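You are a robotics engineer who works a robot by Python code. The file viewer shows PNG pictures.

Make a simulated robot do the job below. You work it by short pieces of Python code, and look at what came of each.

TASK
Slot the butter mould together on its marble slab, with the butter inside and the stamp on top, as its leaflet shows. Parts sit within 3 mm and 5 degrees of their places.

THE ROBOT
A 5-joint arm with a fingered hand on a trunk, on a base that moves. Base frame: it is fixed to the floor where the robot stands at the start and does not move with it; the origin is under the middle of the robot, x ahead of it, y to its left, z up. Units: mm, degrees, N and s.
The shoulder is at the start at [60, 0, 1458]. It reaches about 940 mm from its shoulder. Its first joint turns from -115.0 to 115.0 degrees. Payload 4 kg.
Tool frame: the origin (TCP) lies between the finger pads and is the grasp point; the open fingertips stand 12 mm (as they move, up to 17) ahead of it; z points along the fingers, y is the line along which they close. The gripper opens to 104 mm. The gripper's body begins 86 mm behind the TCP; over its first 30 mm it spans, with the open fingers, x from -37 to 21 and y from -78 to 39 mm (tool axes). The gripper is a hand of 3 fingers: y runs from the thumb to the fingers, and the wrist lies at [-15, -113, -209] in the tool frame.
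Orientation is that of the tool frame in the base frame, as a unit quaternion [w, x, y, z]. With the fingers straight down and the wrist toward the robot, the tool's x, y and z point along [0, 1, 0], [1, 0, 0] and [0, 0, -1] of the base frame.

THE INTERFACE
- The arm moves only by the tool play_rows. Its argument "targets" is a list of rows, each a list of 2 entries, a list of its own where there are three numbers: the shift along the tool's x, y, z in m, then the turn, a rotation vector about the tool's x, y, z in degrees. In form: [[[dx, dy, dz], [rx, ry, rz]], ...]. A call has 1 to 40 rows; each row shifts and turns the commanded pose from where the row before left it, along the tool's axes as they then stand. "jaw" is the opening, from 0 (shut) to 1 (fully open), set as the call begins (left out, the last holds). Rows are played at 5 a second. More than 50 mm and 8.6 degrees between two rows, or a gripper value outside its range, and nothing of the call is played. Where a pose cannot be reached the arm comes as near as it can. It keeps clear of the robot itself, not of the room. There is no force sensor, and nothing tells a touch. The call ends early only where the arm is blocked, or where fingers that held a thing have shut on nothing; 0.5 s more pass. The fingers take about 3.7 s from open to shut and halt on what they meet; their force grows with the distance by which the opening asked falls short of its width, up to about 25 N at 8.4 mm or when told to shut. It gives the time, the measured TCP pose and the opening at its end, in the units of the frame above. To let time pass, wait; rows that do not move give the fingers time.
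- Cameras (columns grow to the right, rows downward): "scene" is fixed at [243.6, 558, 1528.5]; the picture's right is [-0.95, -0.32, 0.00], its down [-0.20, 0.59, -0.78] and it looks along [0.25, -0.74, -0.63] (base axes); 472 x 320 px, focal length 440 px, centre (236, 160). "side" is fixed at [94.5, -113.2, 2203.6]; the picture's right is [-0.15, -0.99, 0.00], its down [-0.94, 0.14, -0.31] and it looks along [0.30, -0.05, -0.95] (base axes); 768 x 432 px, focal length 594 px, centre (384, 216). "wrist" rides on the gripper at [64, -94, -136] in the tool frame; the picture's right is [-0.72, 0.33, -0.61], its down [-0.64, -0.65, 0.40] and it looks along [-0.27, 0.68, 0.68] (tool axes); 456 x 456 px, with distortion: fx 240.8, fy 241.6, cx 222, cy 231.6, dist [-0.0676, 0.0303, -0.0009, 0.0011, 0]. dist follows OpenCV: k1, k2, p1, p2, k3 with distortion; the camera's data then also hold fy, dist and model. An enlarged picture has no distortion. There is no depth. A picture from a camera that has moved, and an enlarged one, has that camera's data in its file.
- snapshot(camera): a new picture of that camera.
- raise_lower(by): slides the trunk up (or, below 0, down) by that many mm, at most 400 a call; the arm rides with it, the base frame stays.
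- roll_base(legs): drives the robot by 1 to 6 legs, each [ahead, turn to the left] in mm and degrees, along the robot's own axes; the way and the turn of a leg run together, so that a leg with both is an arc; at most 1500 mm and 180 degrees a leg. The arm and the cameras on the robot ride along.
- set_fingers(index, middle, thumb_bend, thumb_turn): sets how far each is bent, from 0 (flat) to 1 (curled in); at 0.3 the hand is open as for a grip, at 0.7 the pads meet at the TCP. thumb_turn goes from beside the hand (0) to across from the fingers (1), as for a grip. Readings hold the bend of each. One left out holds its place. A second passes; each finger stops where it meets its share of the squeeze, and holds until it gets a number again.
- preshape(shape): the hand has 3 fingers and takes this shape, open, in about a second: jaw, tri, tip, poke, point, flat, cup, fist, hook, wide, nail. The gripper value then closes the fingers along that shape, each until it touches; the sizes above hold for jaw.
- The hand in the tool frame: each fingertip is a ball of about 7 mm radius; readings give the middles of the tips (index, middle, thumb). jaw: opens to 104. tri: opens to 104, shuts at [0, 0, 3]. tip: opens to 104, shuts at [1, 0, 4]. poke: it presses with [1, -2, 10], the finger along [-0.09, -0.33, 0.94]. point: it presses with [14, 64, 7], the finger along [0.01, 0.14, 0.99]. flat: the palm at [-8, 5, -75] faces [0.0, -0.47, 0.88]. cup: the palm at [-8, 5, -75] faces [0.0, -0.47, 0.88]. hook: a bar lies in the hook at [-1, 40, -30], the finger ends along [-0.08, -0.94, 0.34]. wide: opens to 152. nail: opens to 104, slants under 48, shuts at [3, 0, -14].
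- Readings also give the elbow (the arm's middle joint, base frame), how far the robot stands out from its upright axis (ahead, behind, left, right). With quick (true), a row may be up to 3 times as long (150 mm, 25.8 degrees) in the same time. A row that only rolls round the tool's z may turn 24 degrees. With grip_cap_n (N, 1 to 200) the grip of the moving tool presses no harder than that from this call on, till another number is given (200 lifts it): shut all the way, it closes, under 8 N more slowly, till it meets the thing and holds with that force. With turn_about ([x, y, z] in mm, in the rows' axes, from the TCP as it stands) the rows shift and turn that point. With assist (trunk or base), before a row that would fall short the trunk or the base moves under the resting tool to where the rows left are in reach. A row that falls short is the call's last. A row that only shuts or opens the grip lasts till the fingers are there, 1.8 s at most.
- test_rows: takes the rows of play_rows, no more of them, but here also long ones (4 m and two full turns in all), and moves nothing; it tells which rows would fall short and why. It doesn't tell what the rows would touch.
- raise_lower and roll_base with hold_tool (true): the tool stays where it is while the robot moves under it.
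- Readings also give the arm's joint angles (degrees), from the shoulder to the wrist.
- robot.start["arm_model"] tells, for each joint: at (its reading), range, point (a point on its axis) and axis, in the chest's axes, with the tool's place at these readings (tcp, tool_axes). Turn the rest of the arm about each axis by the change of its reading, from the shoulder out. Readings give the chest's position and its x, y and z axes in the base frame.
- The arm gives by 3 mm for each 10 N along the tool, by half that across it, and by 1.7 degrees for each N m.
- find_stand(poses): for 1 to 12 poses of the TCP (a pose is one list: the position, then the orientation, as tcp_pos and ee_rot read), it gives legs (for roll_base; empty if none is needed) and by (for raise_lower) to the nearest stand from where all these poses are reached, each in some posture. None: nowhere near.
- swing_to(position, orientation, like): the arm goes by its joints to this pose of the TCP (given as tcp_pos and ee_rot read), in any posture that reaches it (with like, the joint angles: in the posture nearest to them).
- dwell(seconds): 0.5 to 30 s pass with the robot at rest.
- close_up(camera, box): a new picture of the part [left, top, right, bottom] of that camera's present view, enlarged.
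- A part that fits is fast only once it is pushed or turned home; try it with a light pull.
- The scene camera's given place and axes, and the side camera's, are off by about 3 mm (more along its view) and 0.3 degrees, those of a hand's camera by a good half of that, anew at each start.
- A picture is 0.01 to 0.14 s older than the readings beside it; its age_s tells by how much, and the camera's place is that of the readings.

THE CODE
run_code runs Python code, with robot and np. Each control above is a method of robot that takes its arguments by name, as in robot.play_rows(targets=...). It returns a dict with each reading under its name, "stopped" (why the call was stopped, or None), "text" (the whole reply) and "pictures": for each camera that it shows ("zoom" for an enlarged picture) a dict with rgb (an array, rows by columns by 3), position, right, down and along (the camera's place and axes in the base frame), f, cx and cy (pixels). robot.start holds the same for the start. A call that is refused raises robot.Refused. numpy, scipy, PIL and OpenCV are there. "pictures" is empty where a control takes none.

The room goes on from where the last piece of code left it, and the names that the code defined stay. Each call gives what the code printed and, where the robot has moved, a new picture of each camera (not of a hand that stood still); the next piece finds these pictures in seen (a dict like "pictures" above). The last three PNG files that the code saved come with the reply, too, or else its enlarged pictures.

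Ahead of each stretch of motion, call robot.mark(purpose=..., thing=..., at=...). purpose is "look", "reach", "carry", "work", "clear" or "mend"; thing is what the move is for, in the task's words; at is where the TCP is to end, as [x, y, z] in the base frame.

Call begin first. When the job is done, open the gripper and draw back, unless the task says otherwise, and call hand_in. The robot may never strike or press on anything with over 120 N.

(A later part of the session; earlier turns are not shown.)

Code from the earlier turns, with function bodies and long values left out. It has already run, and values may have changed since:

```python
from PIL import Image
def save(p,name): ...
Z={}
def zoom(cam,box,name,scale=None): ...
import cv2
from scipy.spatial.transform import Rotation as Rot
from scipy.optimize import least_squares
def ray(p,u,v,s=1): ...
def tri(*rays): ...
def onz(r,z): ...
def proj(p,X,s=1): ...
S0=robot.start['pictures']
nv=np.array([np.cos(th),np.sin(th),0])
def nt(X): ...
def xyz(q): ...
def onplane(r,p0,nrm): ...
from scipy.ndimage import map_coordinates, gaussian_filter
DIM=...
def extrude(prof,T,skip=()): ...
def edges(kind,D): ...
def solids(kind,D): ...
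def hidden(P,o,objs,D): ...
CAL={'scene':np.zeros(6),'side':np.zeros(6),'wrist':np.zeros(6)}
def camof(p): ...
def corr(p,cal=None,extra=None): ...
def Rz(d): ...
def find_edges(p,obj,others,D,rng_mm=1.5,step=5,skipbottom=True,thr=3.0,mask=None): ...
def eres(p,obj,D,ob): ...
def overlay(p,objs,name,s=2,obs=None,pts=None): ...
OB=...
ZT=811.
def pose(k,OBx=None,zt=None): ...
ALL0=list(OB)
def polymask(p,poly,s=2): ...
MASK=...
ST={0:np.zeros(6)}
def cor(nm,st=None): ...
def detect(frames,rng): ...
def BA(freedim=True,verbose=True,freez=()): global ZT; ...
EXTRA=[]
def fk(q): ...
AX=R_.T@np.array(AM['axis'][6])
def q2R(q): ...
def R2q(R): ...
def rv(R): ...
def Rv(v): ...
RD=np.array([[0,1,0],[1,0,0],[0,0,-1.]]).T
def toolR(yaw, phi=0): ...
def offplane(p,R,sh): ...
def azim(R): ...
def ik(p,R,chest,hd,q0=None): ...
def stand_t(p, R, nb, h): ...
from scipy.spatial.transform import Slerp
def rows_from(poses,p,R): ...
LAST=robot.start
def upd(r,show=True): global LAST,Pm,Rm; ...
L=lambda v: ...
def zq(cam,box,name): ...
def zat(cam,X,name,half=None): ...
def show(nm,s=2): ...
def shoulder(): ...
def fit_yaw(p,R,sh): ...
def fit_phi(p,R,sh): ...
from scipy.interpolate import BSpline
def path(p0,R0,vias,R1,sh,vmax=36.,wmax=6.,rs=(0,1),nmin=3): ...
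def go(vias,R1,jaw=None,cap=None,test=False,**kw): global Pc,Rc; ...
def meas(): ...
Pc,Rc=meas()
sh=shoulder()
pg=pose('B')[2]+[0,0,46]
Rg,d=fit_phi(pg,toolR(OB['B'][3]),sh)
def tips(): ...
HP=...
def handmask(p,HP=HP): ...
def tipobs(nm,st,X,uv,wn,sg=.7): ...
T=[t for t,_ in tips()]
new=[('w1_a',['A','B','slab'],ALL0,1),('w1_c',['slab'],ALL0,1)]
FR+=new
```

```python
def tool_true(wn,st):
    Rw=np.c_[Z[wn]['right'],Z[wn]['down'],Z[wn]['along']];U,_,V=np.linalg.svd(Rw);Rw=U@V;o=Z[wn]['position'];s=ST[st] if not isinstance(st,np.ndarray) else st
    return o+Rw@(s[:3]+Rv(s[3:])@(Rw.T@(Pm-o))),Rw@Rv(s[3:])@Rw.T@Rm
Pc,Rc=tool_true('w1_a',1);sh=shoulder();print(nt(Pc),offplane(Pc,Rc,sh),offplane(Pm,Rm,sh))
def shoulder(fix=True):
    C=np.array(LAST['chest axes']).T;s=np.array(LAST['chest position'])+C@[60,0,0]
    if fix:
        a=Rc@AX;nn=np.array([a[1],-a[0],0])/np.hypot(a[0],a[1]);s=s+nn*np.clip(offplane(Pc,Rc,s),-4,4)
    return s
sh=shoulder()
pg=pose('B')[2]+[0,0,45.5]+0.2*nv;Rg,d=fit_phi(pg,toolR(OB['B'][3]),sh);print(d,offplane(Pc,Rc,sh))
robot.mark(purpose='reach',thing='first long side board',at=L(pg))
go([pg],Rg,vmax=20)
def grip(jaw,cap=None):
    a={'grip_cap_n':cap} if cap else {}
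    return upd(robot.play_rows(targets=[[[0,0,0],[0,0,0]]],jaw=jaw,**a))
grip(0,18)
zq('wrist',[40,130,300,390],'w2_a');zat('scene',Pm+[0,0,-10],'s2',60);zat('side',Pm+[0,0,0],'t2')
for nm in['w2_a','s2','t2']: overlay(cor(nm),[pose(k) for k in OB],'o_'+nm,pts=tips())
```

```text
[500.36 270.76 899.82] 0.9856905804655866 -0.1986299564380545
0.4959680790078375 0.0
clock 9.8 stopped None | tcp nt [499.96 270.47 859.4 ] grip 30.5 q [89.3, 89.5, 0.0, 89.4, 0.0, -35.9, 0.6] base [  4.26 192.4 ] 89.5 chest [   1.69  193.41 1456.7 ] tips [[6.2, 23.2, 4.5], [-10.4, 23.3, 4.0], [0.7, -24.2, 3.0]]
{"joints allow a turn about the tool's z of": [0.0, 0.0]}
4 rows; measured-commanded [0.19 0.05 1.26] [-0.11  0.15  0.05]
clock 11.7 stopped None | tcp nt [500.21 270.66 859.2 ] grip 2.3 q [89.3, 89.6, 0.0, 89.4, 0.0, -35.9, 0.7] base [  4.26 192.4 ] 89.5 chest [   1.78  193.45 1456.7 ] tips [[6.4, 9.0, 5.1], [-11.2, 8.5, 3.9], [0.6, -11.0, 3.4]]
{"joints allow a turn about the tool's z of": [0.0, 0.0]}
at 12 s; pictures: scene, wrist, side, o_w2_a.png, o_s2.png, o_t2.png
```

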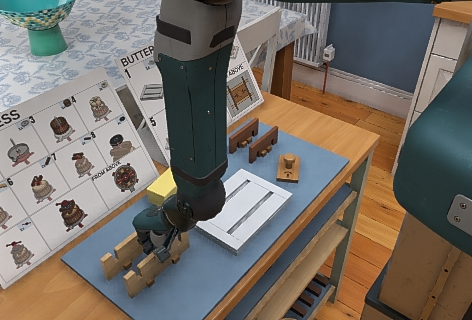

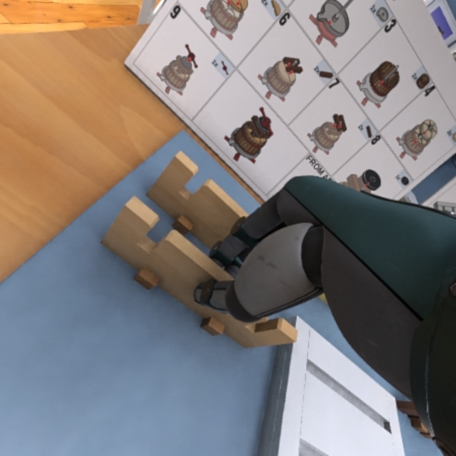

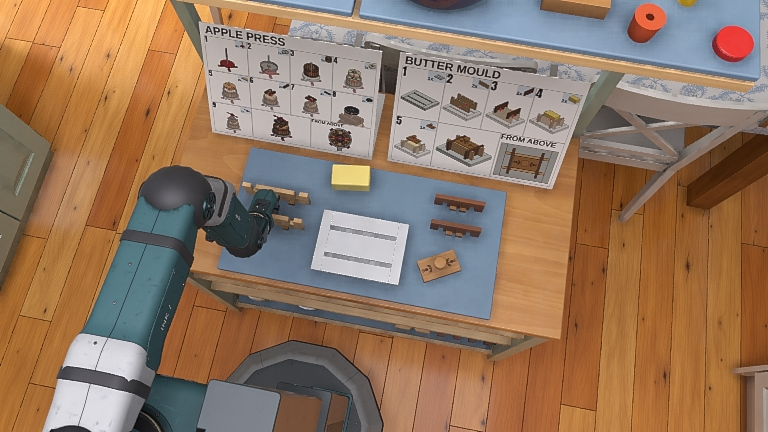

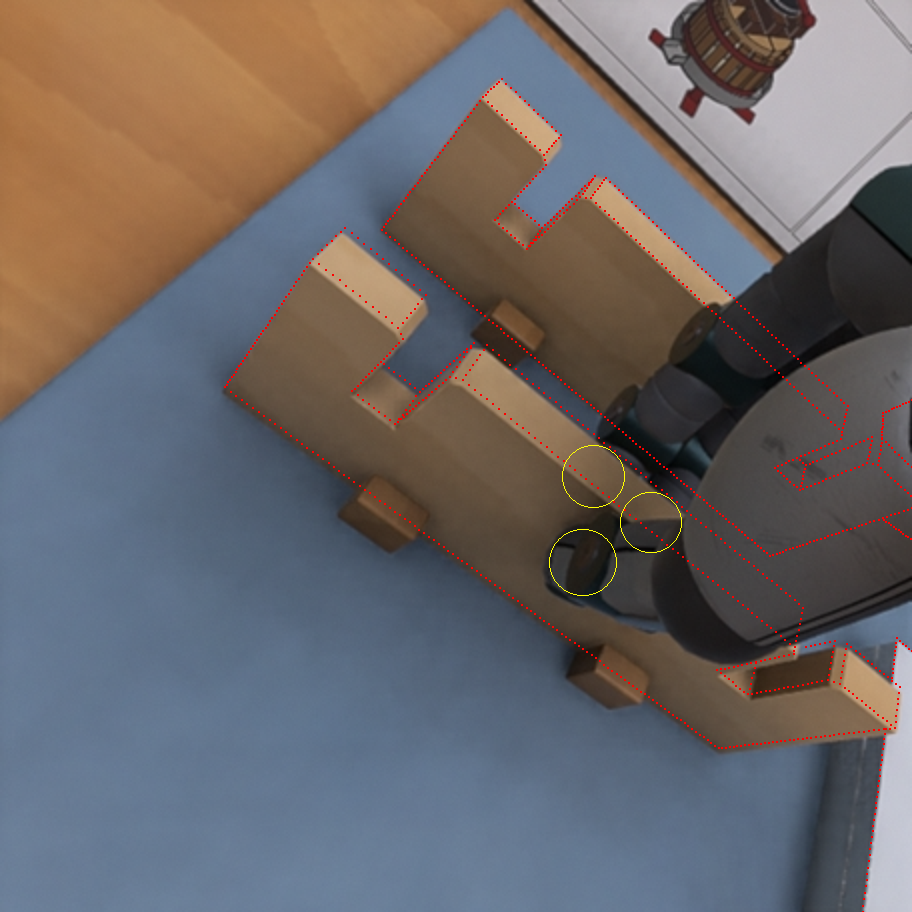

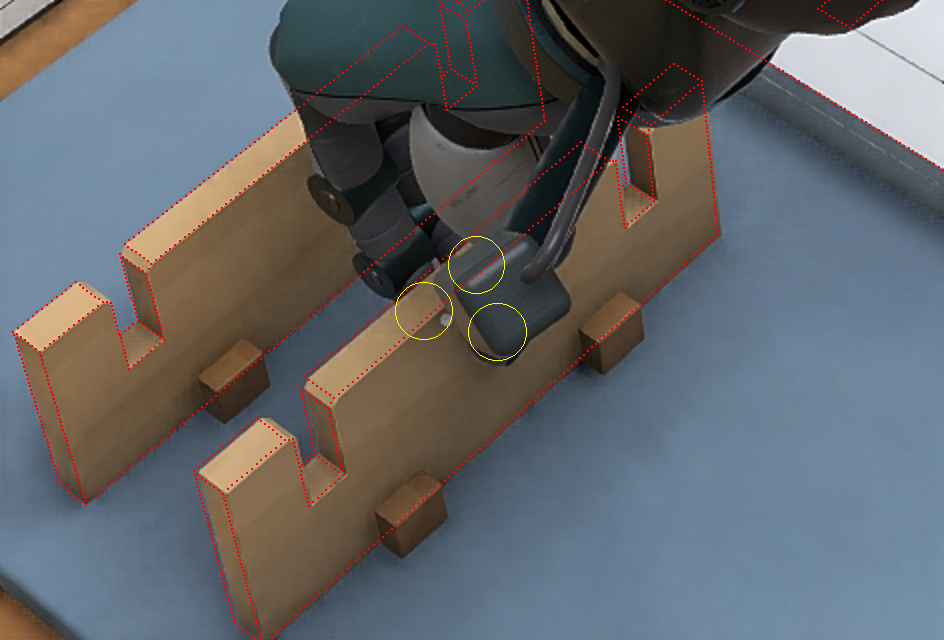

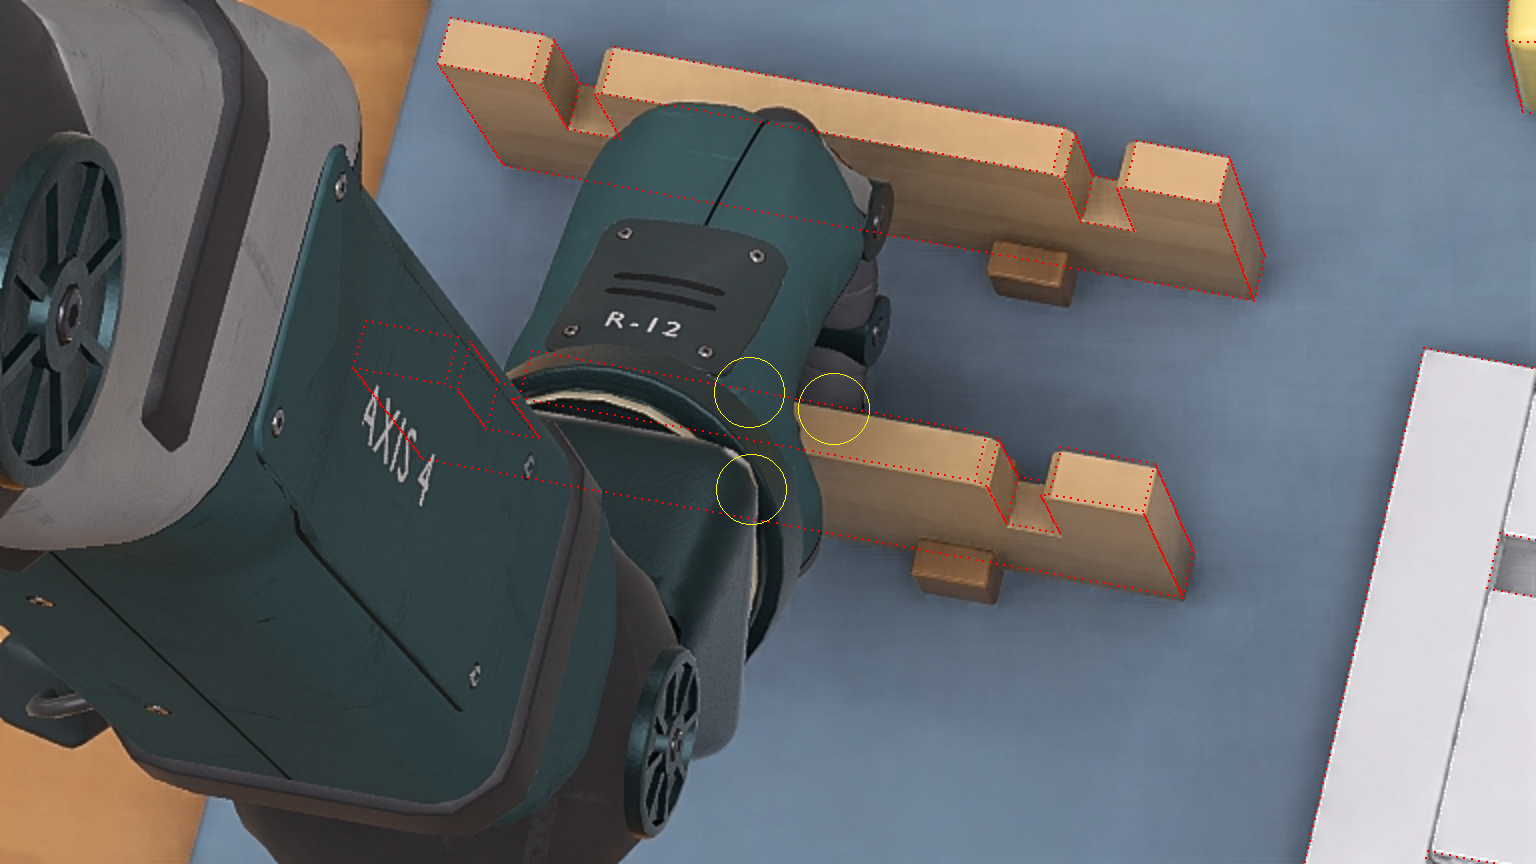

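```python
def slabpt(x,y,z):  # z from the slab's top
    _,R,t=pose('slab');return t+R@np.array([x,y,DIM['sH']+z])
GD=DIM['lH']-DIM['dH'];print(GD)
robot.mark(purpose='carry',thing='first long side board',at=L(slabpt(33.45,0,46.5-GD)))
Pc,Rc=meas()
go([Pc+[0,0,32],Pc+[0,0,40]+6.5*nv],Rc,vmax=12)
def fit_free(kind,R,t,frames,others,rngs=(3,1.5,.8),verbose=True):
    # frames: list of (corrected picture, mask, weight)
    for rng in rngs:
        obs=[find_edges(p,(kind,R,t),others,DIM,rng_mm=rng,mask=m,skipbottom=False) for p,m,w in frames]
        def res(x):
            o=(kind,Rv(x[3:])@R,t+x[:3]);r=[x/np.array([10,10,10,10,10,10])]
            for (p,m,w),ob in zip(frames,obs):
                if len(ob):
                    e=eres(p,o,DIM,ob)/(.5*max(1,rng));r.append(w*np.sign(e)*np.sqrt(np.log1p(e*e)))
            return np.concatenate(r)
        x=least_squares(res,np.zeros(6)).x;R,t=Rv(x[3:])@R,t+x[:3]
    if verbose:print('fit',[(len(ob),float(np.round(np.median(abs(eres(p,(kind,R,t),DIM,ob))),2))) for (p,m,w),ob in zip(frames,obs) if len(ob)])
    return R,t
def fit_station(names,keys,others,rngs=(2.5,1.2,.8),s0=None):
    s=np.zeros(6) if s0 is None else s0
    for rng in rngs:
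        obs=[]
        for nm in names:
            cor(nm);p=corr(Z[nm],extra=s)
            for k in keys:
                ob=find_edges(p,pose(k),[pose(j) for j in keys if j!=k]+others,DIM,rng_mm=rng,mask=MASK.get(nm),skipbottom=True)
                if len(ob):obs.append((nm,k,ob))
        def res(x):
            r=[x/[.8,.8,.8,.2,.2,.2]]
            for nm,k,ob in obs:
                e=eres(corr(Z[nm],extra=x),pose(k),DIM,ob)/(.5*max(1,rng));r.append(np.sign(e)*np.sqrt(np.log1p(e*e)))
            return np.concatenate(r)
        s=least_squares(res,s).x
    print('station',s,[(nm,k,len(ob),float(np.round(np.median(abs(eres(corr(Z[nm],extra=s),pose(k),DIM,ob))),2))) for nm,k,ob in obs])
    return s
from scipy.ndimage import binary_dilation,binary_opening
def robotmask(p):
    a=gaussian_filter(p['rgb'].astype(float),(1,1,0));r,g,b=a[...,0],a[...,1],a[...,2]
    teal=(g>r*1.25)&(b<g*1.17);dark=(a.max(2)<105)&(r<b*1.25+2)&(b<r*1.3+3)
    return binary_dilation(binary_opening(teal|dark,iterations=2),iterations=4)
def rel(R,t):
    _,Rs,ts=pose('slab');return Rs.T@(t-ts)-[0,0,DIM['sH']],Rs.T@R
zq('wrist',[60,150,320,410],'w3_a');zq('wrist',[255,300,411,456],'w3_c');zat('scene',Pm+[0,0,-20],'s3',62);zat('side',Pm+[0,0,-10],'t3')
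for nm in('w3_a','w3_c'):MASK[nm]=handmask(Z[nm])
Rb,tb=pose('B')[1],pose('B')[2]+[0,0,40]+6.5*nv
s=fit_station(['w3_a','w3_c'],['A','slab'],[('long',Rb,tb)])
fw=[(corr(cor('w3_a') and Z['w3_a'],extra=s),MASK['w3_a'],1)];ff=[(cor(n),robotmask(Z[n]),1) for n in('s3','t3')]
for fr in(fw,ff,fw+ff):
    R1,t1=fit_free('long',Rb,tb,fr,[pose('A')]);a,b=rel(R1,t1);print(a,rv(b))
Rb,tb=R1,t1
for (p,m,w),n in zip(fw+ff,'abc'):overlay(p,[pose('A'),pose('slab'),('long',Rb,tb)],'o_'+n)
```

```text
8.134364569367818
clock 13.0 stopped None | tcp nt [505.11 270.88 901.  ] grip 2.4 q [89.4, 83.0, 0.0, 95.2, 0.0, -35.2, 0.6] base [  4.26 192.4 ] 89.5 chest [   1.78  193.45 1456.7 ] tips [[6.4, 9.0, 5.1], [-11.7, 9.2, 3.7], [0.6, -11.0, 3.4]]
{"joints allow a turn about the tool's z of": [0.0, 0.0]}
5 rows; measured-commanded [-1.6   0.22  1.8 ] [-0.25  0.04  0.  ]
station [-0.25  0.77  1.15  0.05  0.07  0.1 ] [('w3_a', 'A', 55, 0.18), ('w3_a', 'slab', 42, 0.04), ('w3_c', 'slab', 112, 0.1)]
fit [(60, 0.43)]
[ 30.81 223.87  19.06] [-0.11  0.72 -0.3 ]
fit [(119, 0.12), (77, 0.08)]
[ 29.24 222.57  17.14] [-1.78  0.61  1.21]
fit [(121, 0.25), (118, 0.22), (75, 0.13)]
[ 29.1  222.62  17.14] [-1.77  0.65  1.29]
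at 13 s; pictures: scene, wrist, side, o_a.png, o_b.png, o_c.png
```

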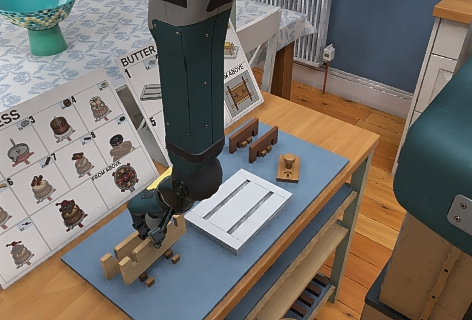

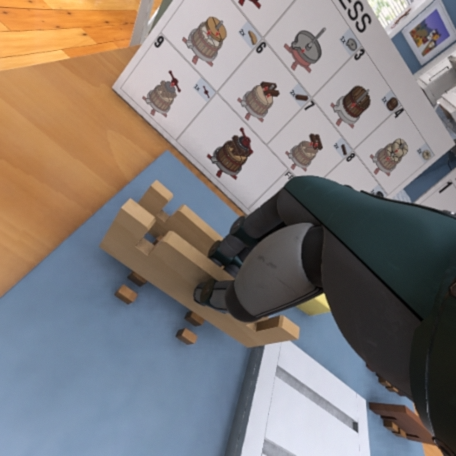

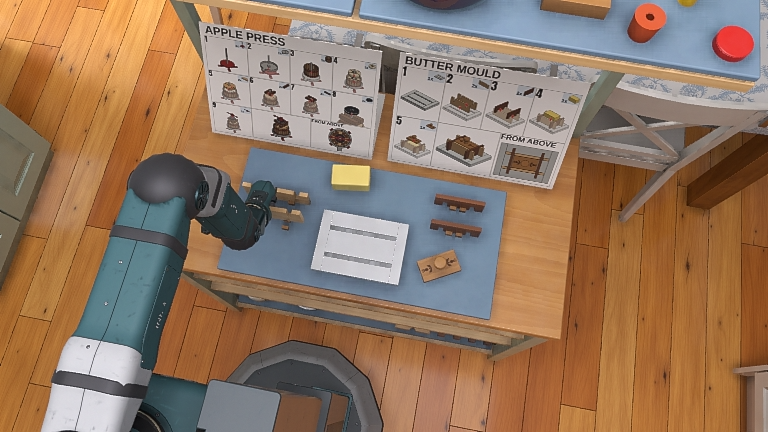

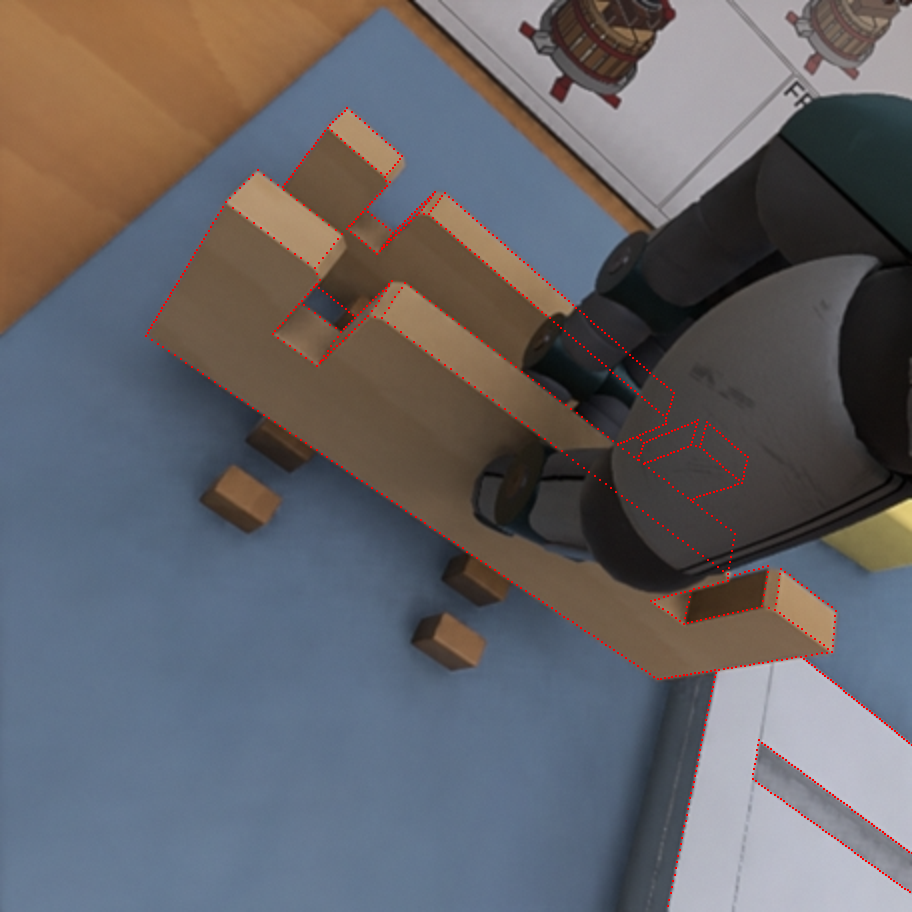

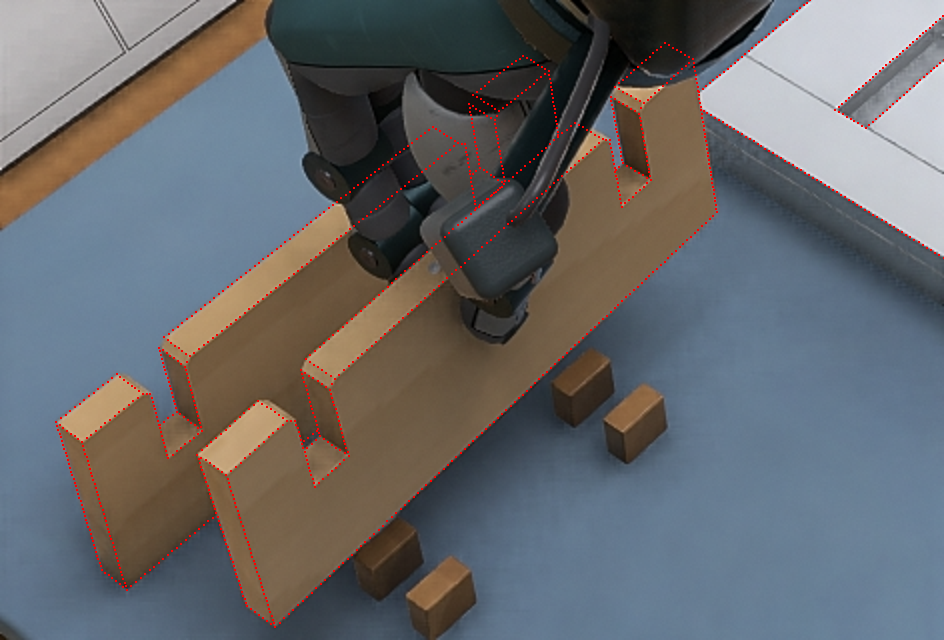

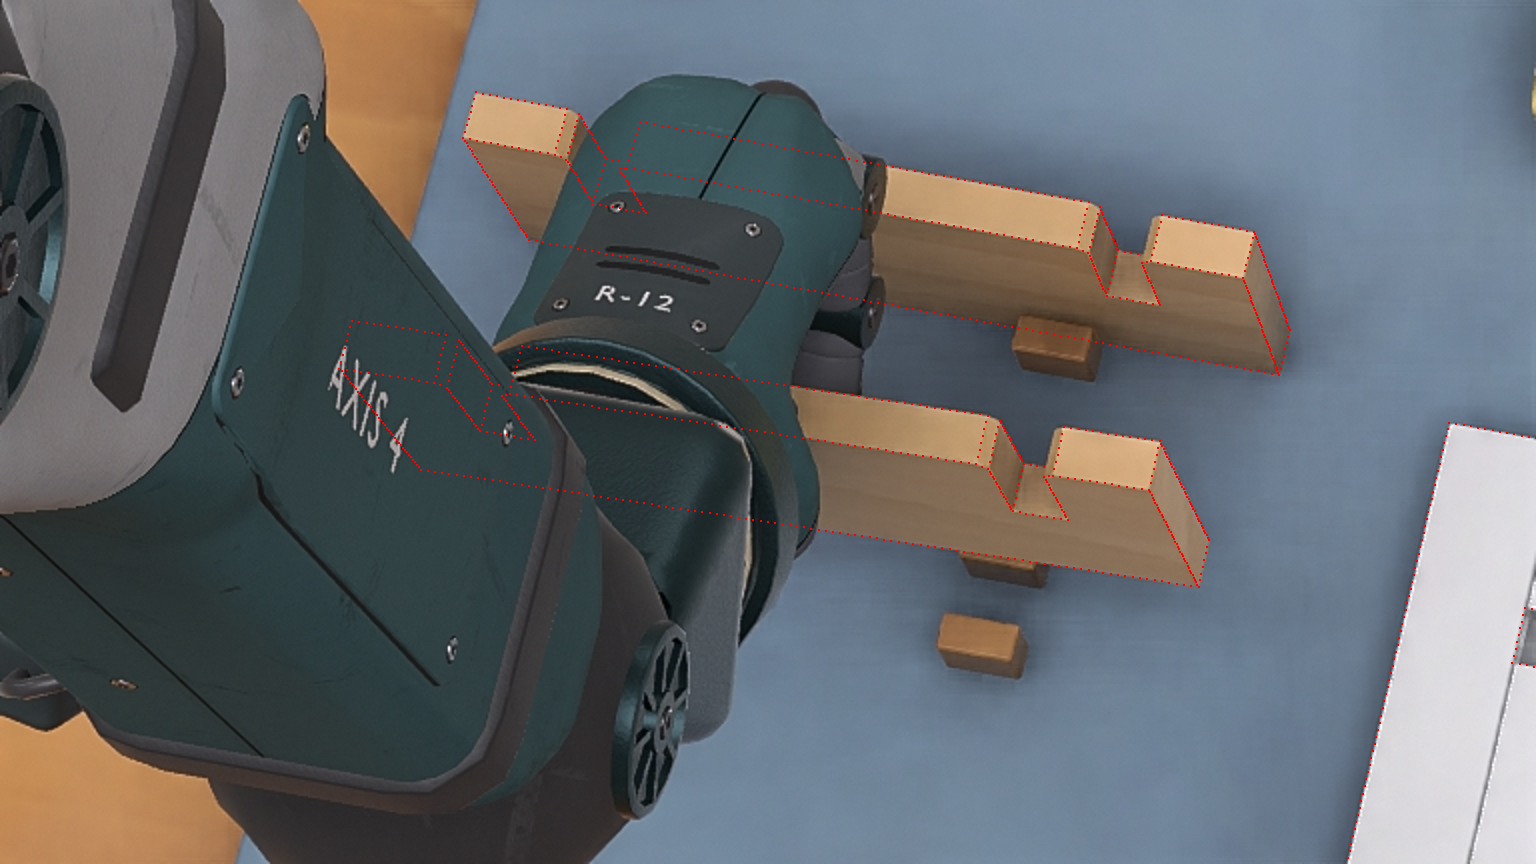

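```python
Pt,Rt=tool_true('w3_a',s)
HAND=(Rt.T@Rb,Rt.T@(tb-Pt));print(HAND[1],rv(HAND[0].T@RD.T))
def tool_for(R,t):
    Rt=R@HAND[0].T;return t-Rt@HAND[1],Rt
def drive_for(p,R):
    sh=shoulder(False);hd=np.array(LAST['chest axes'][0])*[1,1,0]
    f=lambda d:offplane(p,R,sh+d*hd);return -f(0)/(f(1)-f(0))
Rs=pose('slab')[1];pT,RT=tool_for(Rs,slabpt(33.45,0,0))
d=drive_for(pT,RT);print(d,offplane(Pt,Rt,shoulder(False)))
upd(robot.roll_base(legs=[[float(d),0]]))
print(drive_for(pT,RT))
N=[3]
def look(kind,keys,others=(),wbox=([60,150,320,410],),show=True,rngs=(3,1.5,.8),sh=62,tries=1):
    global HAND,Pt,Rt,Rb,tb,FRS
    N[0]+=1;i=N[0];wn=[]
    for j,b in enumerate(wbox):
        nm=f'w{i}_{j}';zq('wrist',b,nm);MASK[nm]=handmask(Z[nm],HPC);cor(nm);wn.append(nm)
    Rb,tb=Rm@HAND[0],Pm+Rm@HAND[1]
    zat('scene',tb+[0,0,20],f's{i}',sh);zat('side',tb+[0,0,20],f't{i}')
    s=fit_station(wn,keys,[(kind,Rb,tb)]+[pose(k) for k in others])
    Pt,Rt=tool_true(wn[0],s);Rb,tb=Rt@HAND[0],Pt+Rt@HAND[1]
    fw=[(corr(Z[n],extra=s),MASK[n],1) for n in wn];ff=[(cor(n),robotmask(Z[n]),1) for n in(f's{i}',f't{i}')]
    oth=[pose(k) for k in list(keys)+list(others)]
    Rb,tb=fit_free(kind,Rb,tb,fw+ff,oth,rngs);a,b=rel(Rb,tb);print('all',a,rv(b@Rz(-YAW0)))
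    for nm,fr in(('wrist',fw),('fixed',ff)):
        a,b=rel(*fit_free(kind,Rb,tb,fr,oth,(1,.7),False));print(nm,a,rv(b@Rz(-YAW0)))
    H=(Rt.T@Rb,Rt.T@(tb-Pt));print('in-hand change',H[1]-HAND[1],rv(H[0]@HAND[0].T));HAND=H;FRS=fw+ff
    if show:
        for (p,m,w),n in zip(fw[:1]+ff,'abc'):overlay(p,oth+[(kind,Rb,tb)],'o_'+n)
HPC=HP;YAW0=0
look('long',['slab'],wbox=([50,150,350,450],[70,170,210,310],[200,270,340,410]))
```

```text
[-2.25 -1.82 48.9 ] [ 2.07 -0.8  -1.37]
-232.59423677127208 -2.330282369458968
clock 14.8 stopped None | tcp nt [504.12  44.14 899.2 ] grip 1.4 q [89.3, 82.9, 0.0, 95.2, 0.0, -35.1, 0.6] base [ -0.53 -33.44] 89.8 chest [   0.34  -32.6  1458.5 ] tips [[6.3, 6.3, 3.9], [-11.8, 9.2, 4.5], [-1.0, -11.9, 2.8]]
-6.525553013998839
station [ 0.82  0.89  0.15 -0.07  0.23  0.07] [('w4_0', 'slab', 97, 0.11), ('w4_1', 'slab', 20, 0.17), ('w4_2', 'slab', 18, 0.15)]
fit [(36, 0.26), (63, 0.6), (10, 0.46), (15, 0.51), (18, 1.0)]
all [28.02 -3.14 22.02] [ 0.08 -1.63  1.7 ]
wrist [29.06 -2.91 19.28] [-0.03 -1.72  0.89]
fixed [27.86 -4.76 22.29] [-1.87 -1.41  1.35]
in-hand change [ 2.25 -1.15 -5.19] [-2.34  1.98 -0.32]
at 15 s; pictures: scene, wrist, side, o_a.png, o_b.png, o_c.png
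```

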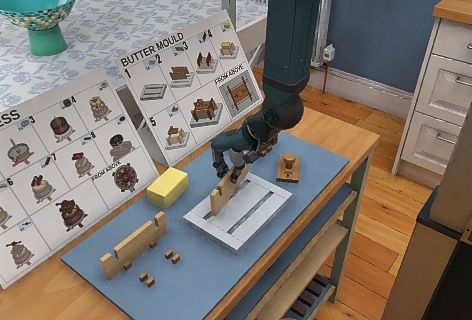

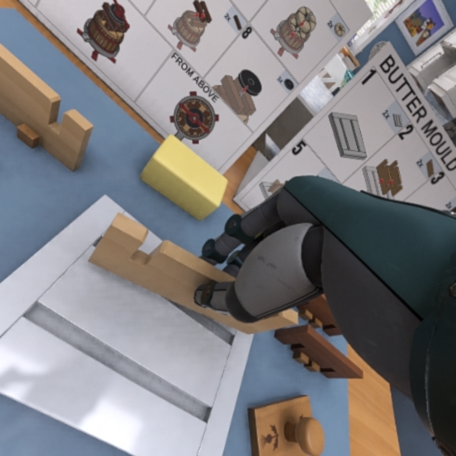

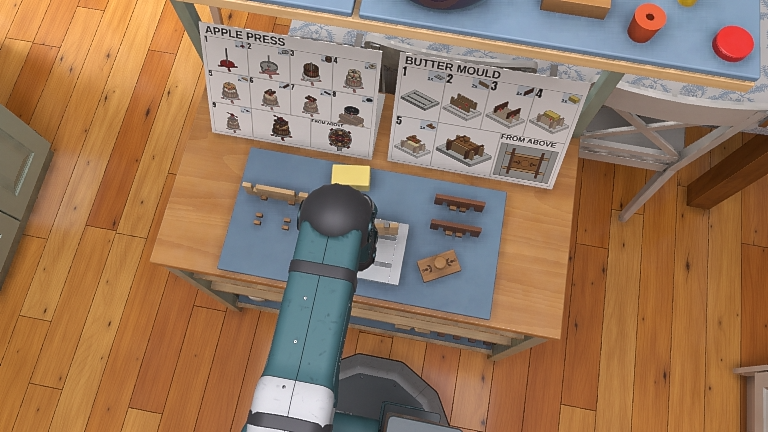

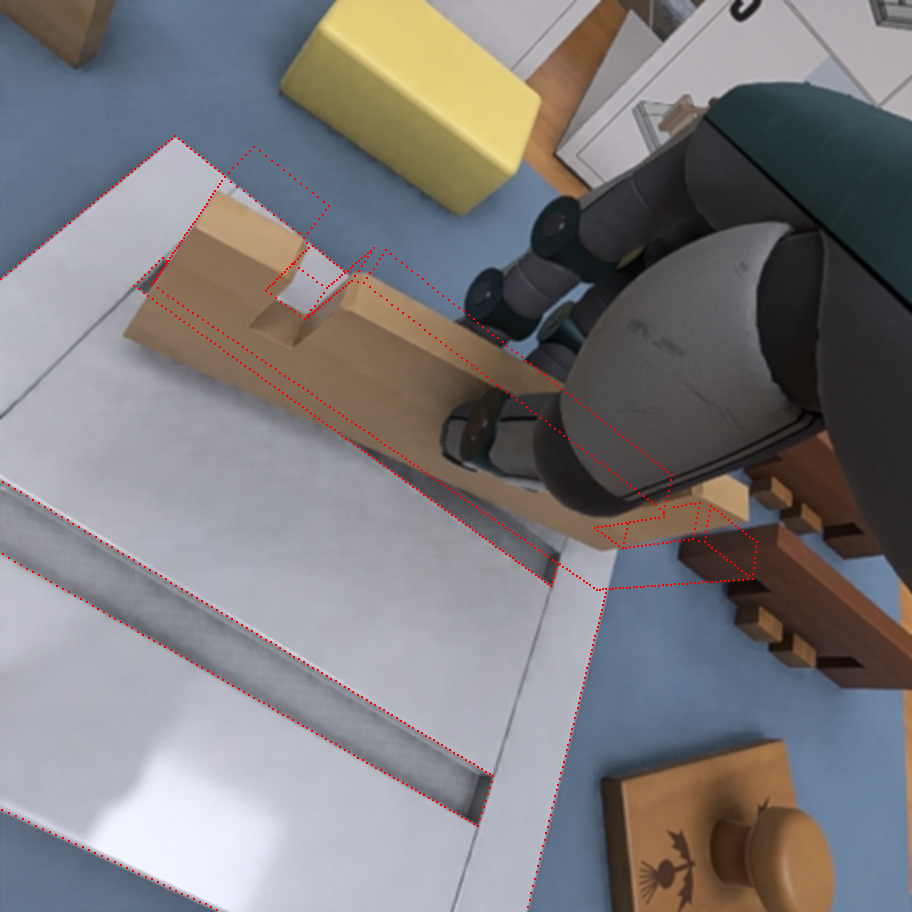

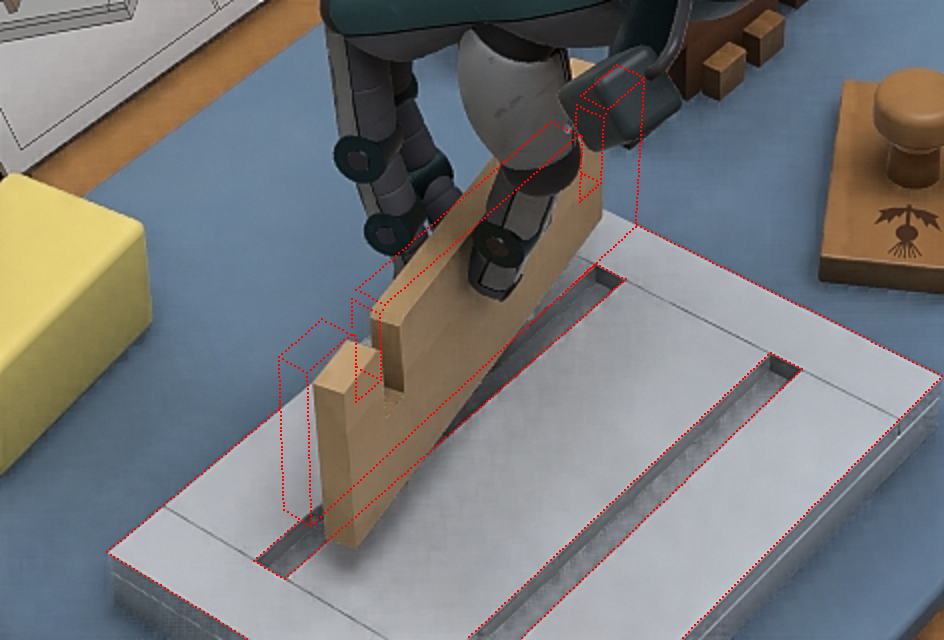

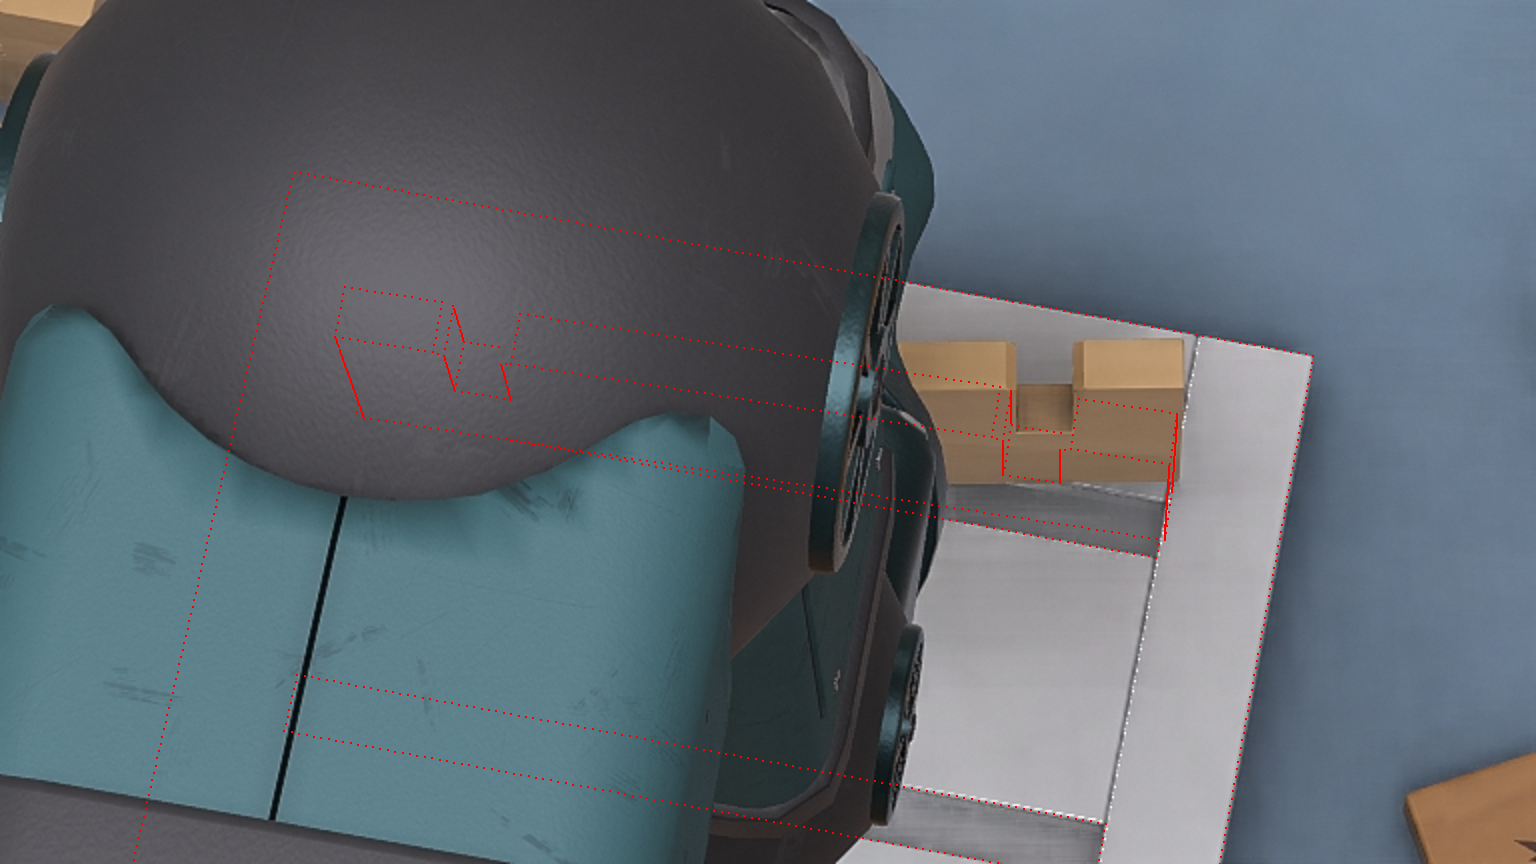

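```python
HPC=[(190,295),(195,278),(198,240),(240,203),(290,172),(370,186),(456,208),(456,330),(456,456),(428,456),(398,390),(325,298),(290,312),(245,326),(195,312)]
def search(kind,Rs_,frames,oth,piv,tloc):
    best=None
    for R in Rs_:
        t=piv-R@tloc
        R1,t1=fit_free(kind,R,t,frames,oth,(4,2,1),False)
        sc=0
        for p,m,w in frames:
            ob=find_edges(p,(kind,R1,t1),oth,DIM,rng_mm=.8,mask=m,skipbottom=False)
            if len(ob):sc+=(abs(eres(p,(kind,R1,t1),DIM,ob))<.5).sum()
        if best is None or sc>best[0]:best=(sc,R1,t1)
    print('score',best[0]);return best[1:]
R1,t1=search('long',[Rs@Rv([a,0,y]) for y in(8,11) for a in(-3,0)],FRS,[pose('slab')],Pt+Rt@[0,-2,4],np.array([0,0,44.]))
HAND=(Rt.T@R1,Rt.T@(t1-Pt))
r=robot.snapshot(camera='wrist');print({k:v for k,v in r.items() if k!='pictures'})
WB=([50,150,350,450],[70,170,210,310],[200,270,340,410])
look('long',['slab'],wbox=WB)
```

```text
score 317
{'stopped': None, 'text': 'taken', 'taken': ''}
station [ 0.87  0.88  0.16 -0.07  0.22  0.09] [('w5_0', 'slab', 114, 0.11), ('w5_1', 'slab', 21, 0.17), ('w5_2', 'slab', 32, 0.16)]
fit [(124, 0.16), (211, 0.4), (56, 0.14), (83, 0.44), (44, 0.39)]
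all [27.65 -3.44 18.81] [-0.28  1.24 11.35]
wrist [27.76 -3.51 18.64] [-0.38  1.26 11.29]
fixed [27.79 -4.3  18.49] [-0.36  1.36 11.28]
in-hand change [0.19 0.22 0.67] [ 0.13  0.24 -0.11]
at 15 s; pictures: o_a.png, o_b.png, o_c.png
```

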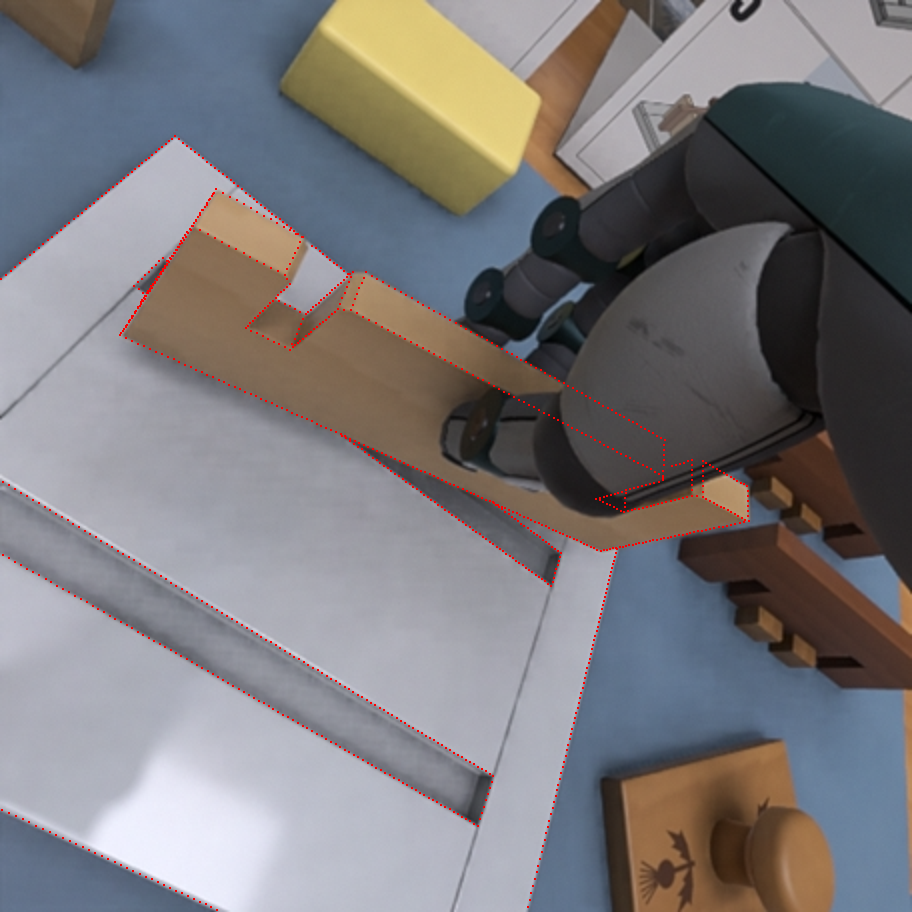

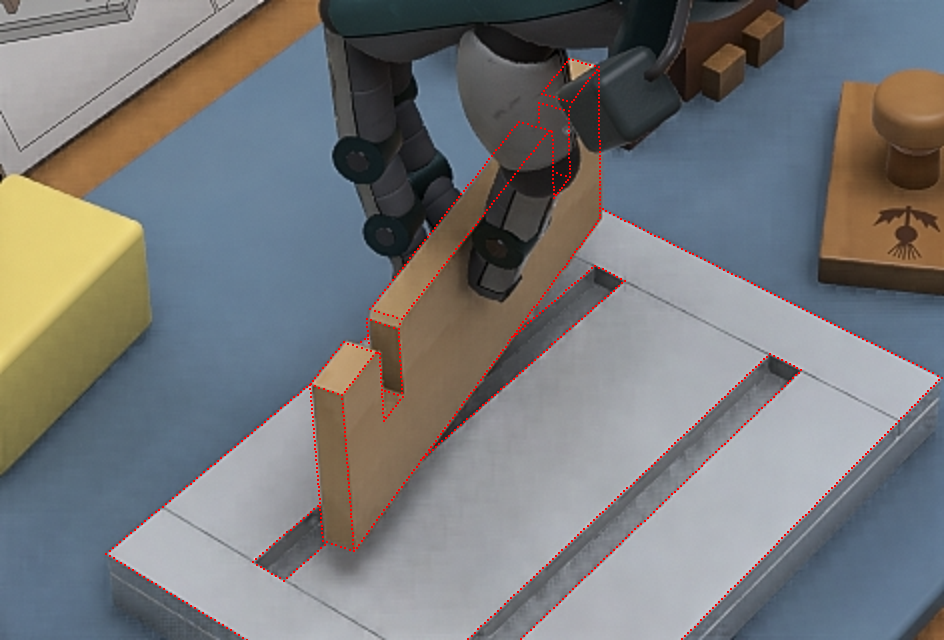

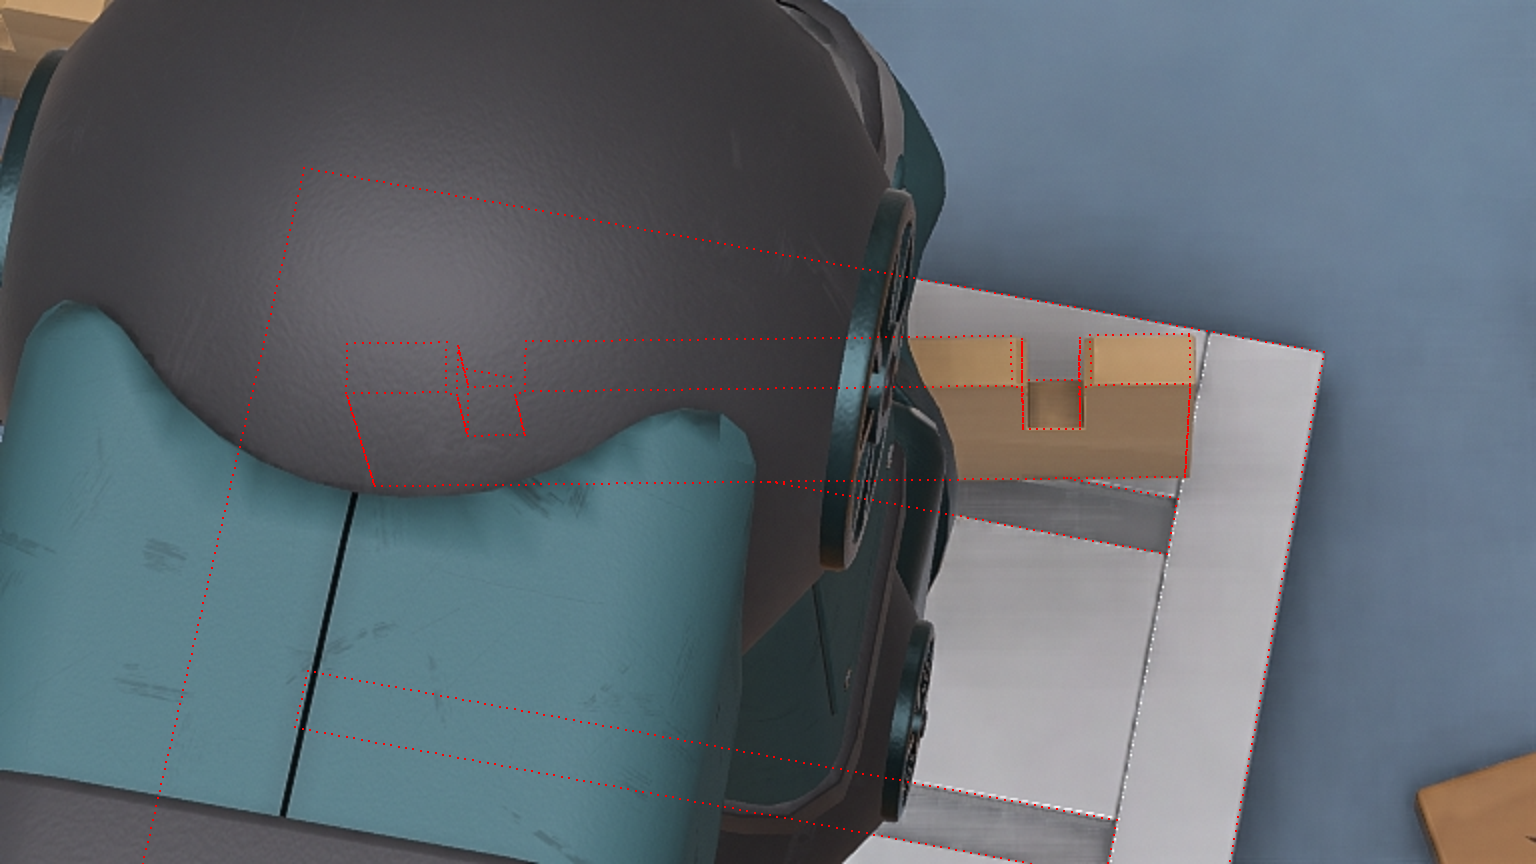

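```python
print(LAST['bend'])
def fit_joint(kind,R,t,s,wn,fn,keys,others=(),rngs=(1.5,.8,.6),verbose=True):
    stat=[pose(k) for k in list(keys)+list(others)]
    for n in fn:
        if n not in MASK:MASK[n]=robotmask(Z[n])
    F={n:cor(n) for n in fn}
    for rng in rngs:
        obs=[]
        for nm in wn+fn:
            p=F[nm] if nm in F else corr(Z[nm],extra=s)
            ob=find_edges(p,(kind,R,t),stat,DIM,rng_mm=rng,mask=MASK[nm],skipbottom=False)
            if len(ob):obs.append((nm,None,ob))
            if nm in wn:
                for j,k in enumerate(keys):
                    ob=find_edges(p,stat[j],stat[:j]+stat[j+1:]+[(kind,R,t)],DIM,rng_mm=rng,mask=MASK[nm])
                    if len(ob):obs.append((nm,k,ob))
        PP={k:pose(k) for k in keys}
        def errs(x):
            o=(kind,Rv(x[3:6])@R,t+x[:3]);C=dict(F);C.update({n:corr(Z[n],extra=x[6:]) for n in wn})
            return [eres(C[nm],PP[k] if k else o,DIM,ob) for nm,k,ob in obs]
        def res(x):
            e=np.concatenate(errs(x))/(.5*max(1,rng));return np.r_[x[:6]/10,x[6:]/[.8,.8,.8,.2,.2,.2],np.sign(e)*np.sqrt(np.log1p(e*e))]
        x=least_squares(res,np.r_[np.zeros(6),s]).x;E=errs(x);R,t,s=Rv(x[3:6])@R,t+x[:3],x[6:]
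    if verbose:print('joint',s,' '.join(f'{nm}:{k}:{len(e)}:{np.median(abs(e)):.2f}' for (nm,k,ob),e in zip(obs,E)))
    return R,t,s
def look(kind,keys,others=(),wbox=None,show=True,rngs=(3,1.5,.8),sh=62,tries=None):
    global HAND,Pt,Rt,Rb,tb,FRS,sW,WN,FN
    N[0]+=1;i=N[0];wn=[]
    for j,b in enumerate(wbox or WB):
        nm=f'w{i}_{j}';zq('wrist',b,nm);MASK[nm]=handmask(Z[nm],HPC);cor(nm);wn.append(nm)
    Rb,tb=Rm@HAND[0],Pm+Rm@HAND[1];fn=[f's{i}',f't{i}']
    zat('scene',tb+[0,0,20],fn[0],sh);zat('side',tb+[0,0,20],fn[1])
    oth=[pose(k) for k in list(keys)+list(others)]
    import io,contextlib
    with contextlib.redirect_stdout(io.StringIO()): s=fit_station(wn,keys,[(kind,Rb,tb)]+[pose(k) for k in others])
    Pt,Rt=tool_true(wn[0],s);Rb,tb=Rt@HAND[0],Pt+Rt@HAND[1]
    for n in fn:MASK[n]=robotmask(Z[n])
    fr=lambda:([(corr(Z[n],extra=s),MASK[n],1) for n in wn],[(cor(n),MASK[n],1) for n in fn])
    fw,ff=fr()
    if tries:
        piv=Pt+Rt@[0,-2,4];Rb,tb=search(kind,[Rv(Rt@np.array(v,float))@Rb for v in tries],fw[:1]+ff,oth,piv,Rb.T@(piv-tb))
    Rb,tb=fit_free(kind,Rb,tb,fw+ff,oth,rngs,False)
    Rb,tb,s=fit_joint(kind,Rb,tb,s,wn,fn,keys,others);Pt,Rt=tool_true(wn[0],s);fw,ff=fr()
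    a,b=rel(Rb,tb);print('ALL  ',a,rv(b@Rz(-YAW0)))
    for nm,f in(('wrist',fw),('fixed',ff)):
        a,b=rel(*fit_free(kind,Rb,tb,f,oth,(1,.7),False));print(nm,a,rv(b@Rz(-YAW0)))
    H=(Rt.T@Rb,Rt.T@(tb-Pt));print('in-hand change',H[1]-HAND[1],rv(H[0]@HAND[0].T));HAND=H;FRS=fw+ff;sW,WN,FN=s,wn,fn
    if show:
        for (p,m,w),n in zip(fw[:1]+ff,'abc'):overlay(p,oth+[(kind,Rb,tb)],'o_'+n)
WB=([50,150,350,450],[0,170,190,360],[190,270,370,450],[0,20,180,200])
look('long',['slab','A','D1','stamp'],['butter','D2'],show=False)
pT,RT=tool_for(Rs,slabpt(33.45,0,0));d=drive_for(pT,RT);print(d)
upd(robot.roll_base(legs=[[float(d),0]]));print(LAST['bend'])
look('long',['slab','A','D1','stamp'],['butter','D2'],tries=[(0,0,0),(0,0,3),(0,0,-3)])
pT,RT=tool_for(Rs,slabpt(33.45,0,0));print(drive_for(pT,RT))
```

```text
[0.7, 0.68, 0.68, 1.0]
joint [1.53 1.48 0.1  0.05 0.09 0.12] w6_0:None:124:0.17 w6_0:slab:114:0.13 w6_0:A:10:0.26 w6_0:D1:67:0.17 w6_0:stamp:34:0.15 w6_1:None:148:0.26 w6_1:slab:65:0.29 w6_2:None:48:0.17 w6_2:slab:47:0.11 w6_2:D1:126:0.18 w6_2:stamp:51:0.07 w6_3:slab:2:0.08 w6_3:A:137:0.28 s6:None:85:0.18 t6:None:68:0.60
ALL   [27.7  -3.75 18.68] [-0.21  1.26 11.4 ]
wrist [27.68 -3.69 18.73] [-0.23  1.23 11.4 ]
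fixed [27.84 -4.27 18.5 ] [-0.34  1.34 11.28]
in-hand change [-0.1   0.08  0.2 ] [ 0.04 -0.08  0.05]
98.0932455795822
clock 16.3 stopped None | tcp nt [504.9  141.94 899.4 ] grip 1.3 q [89.4, 82.9, 0.0, 95.2, 0.0, -35.1, 0.6] base [ 1.82 65.01] 89.7 chest [   1.57   64.82 1458.2 ] tips [[5.7, 6.6, 3.5], [-9.8, 8.0, 3.9], [-1.0, -11.9, 2.8]]
[0.7, 0.69, 0.68, 1.0]
score 263
joint [1.52 1.22 1.45 0.02 0.02 0.2 ] w7_0:None:131:0.16 w7_0:slab:128:0.11 w7_0:A:56:0.15 w7_0:D1:23:0.17 w7_0:stamp:10:0.25 w7_1:None:122:0.17 w7_1:slab:13:0.15 w7_1:A:69:0.15 w7_2:None:79:0.20 w7_2:slab:90:0.10 w7_2:D1:72:0.16 w7_2:stamp:34:0.12 w7_3:A:182:0.24 s7:None:99:0.17 t7:None:78:0.33
ALL   [27.55 93.09 18.47] [-0.4   1.78  4.43]
wrist [27.48 93.11 18.57] [-0.31  1.8   4.52]
fixed [27.62 93.09 18.46] [-0.42  1.7   4.3 ]
in-hand change [-0.97 -1.17 -0.61] [ 0.48 -0.35  6.77]
-60.82138178209832
at 16 s; pictures: scene, wrist, side, o_a.png, o_b.png, o_c.png
```

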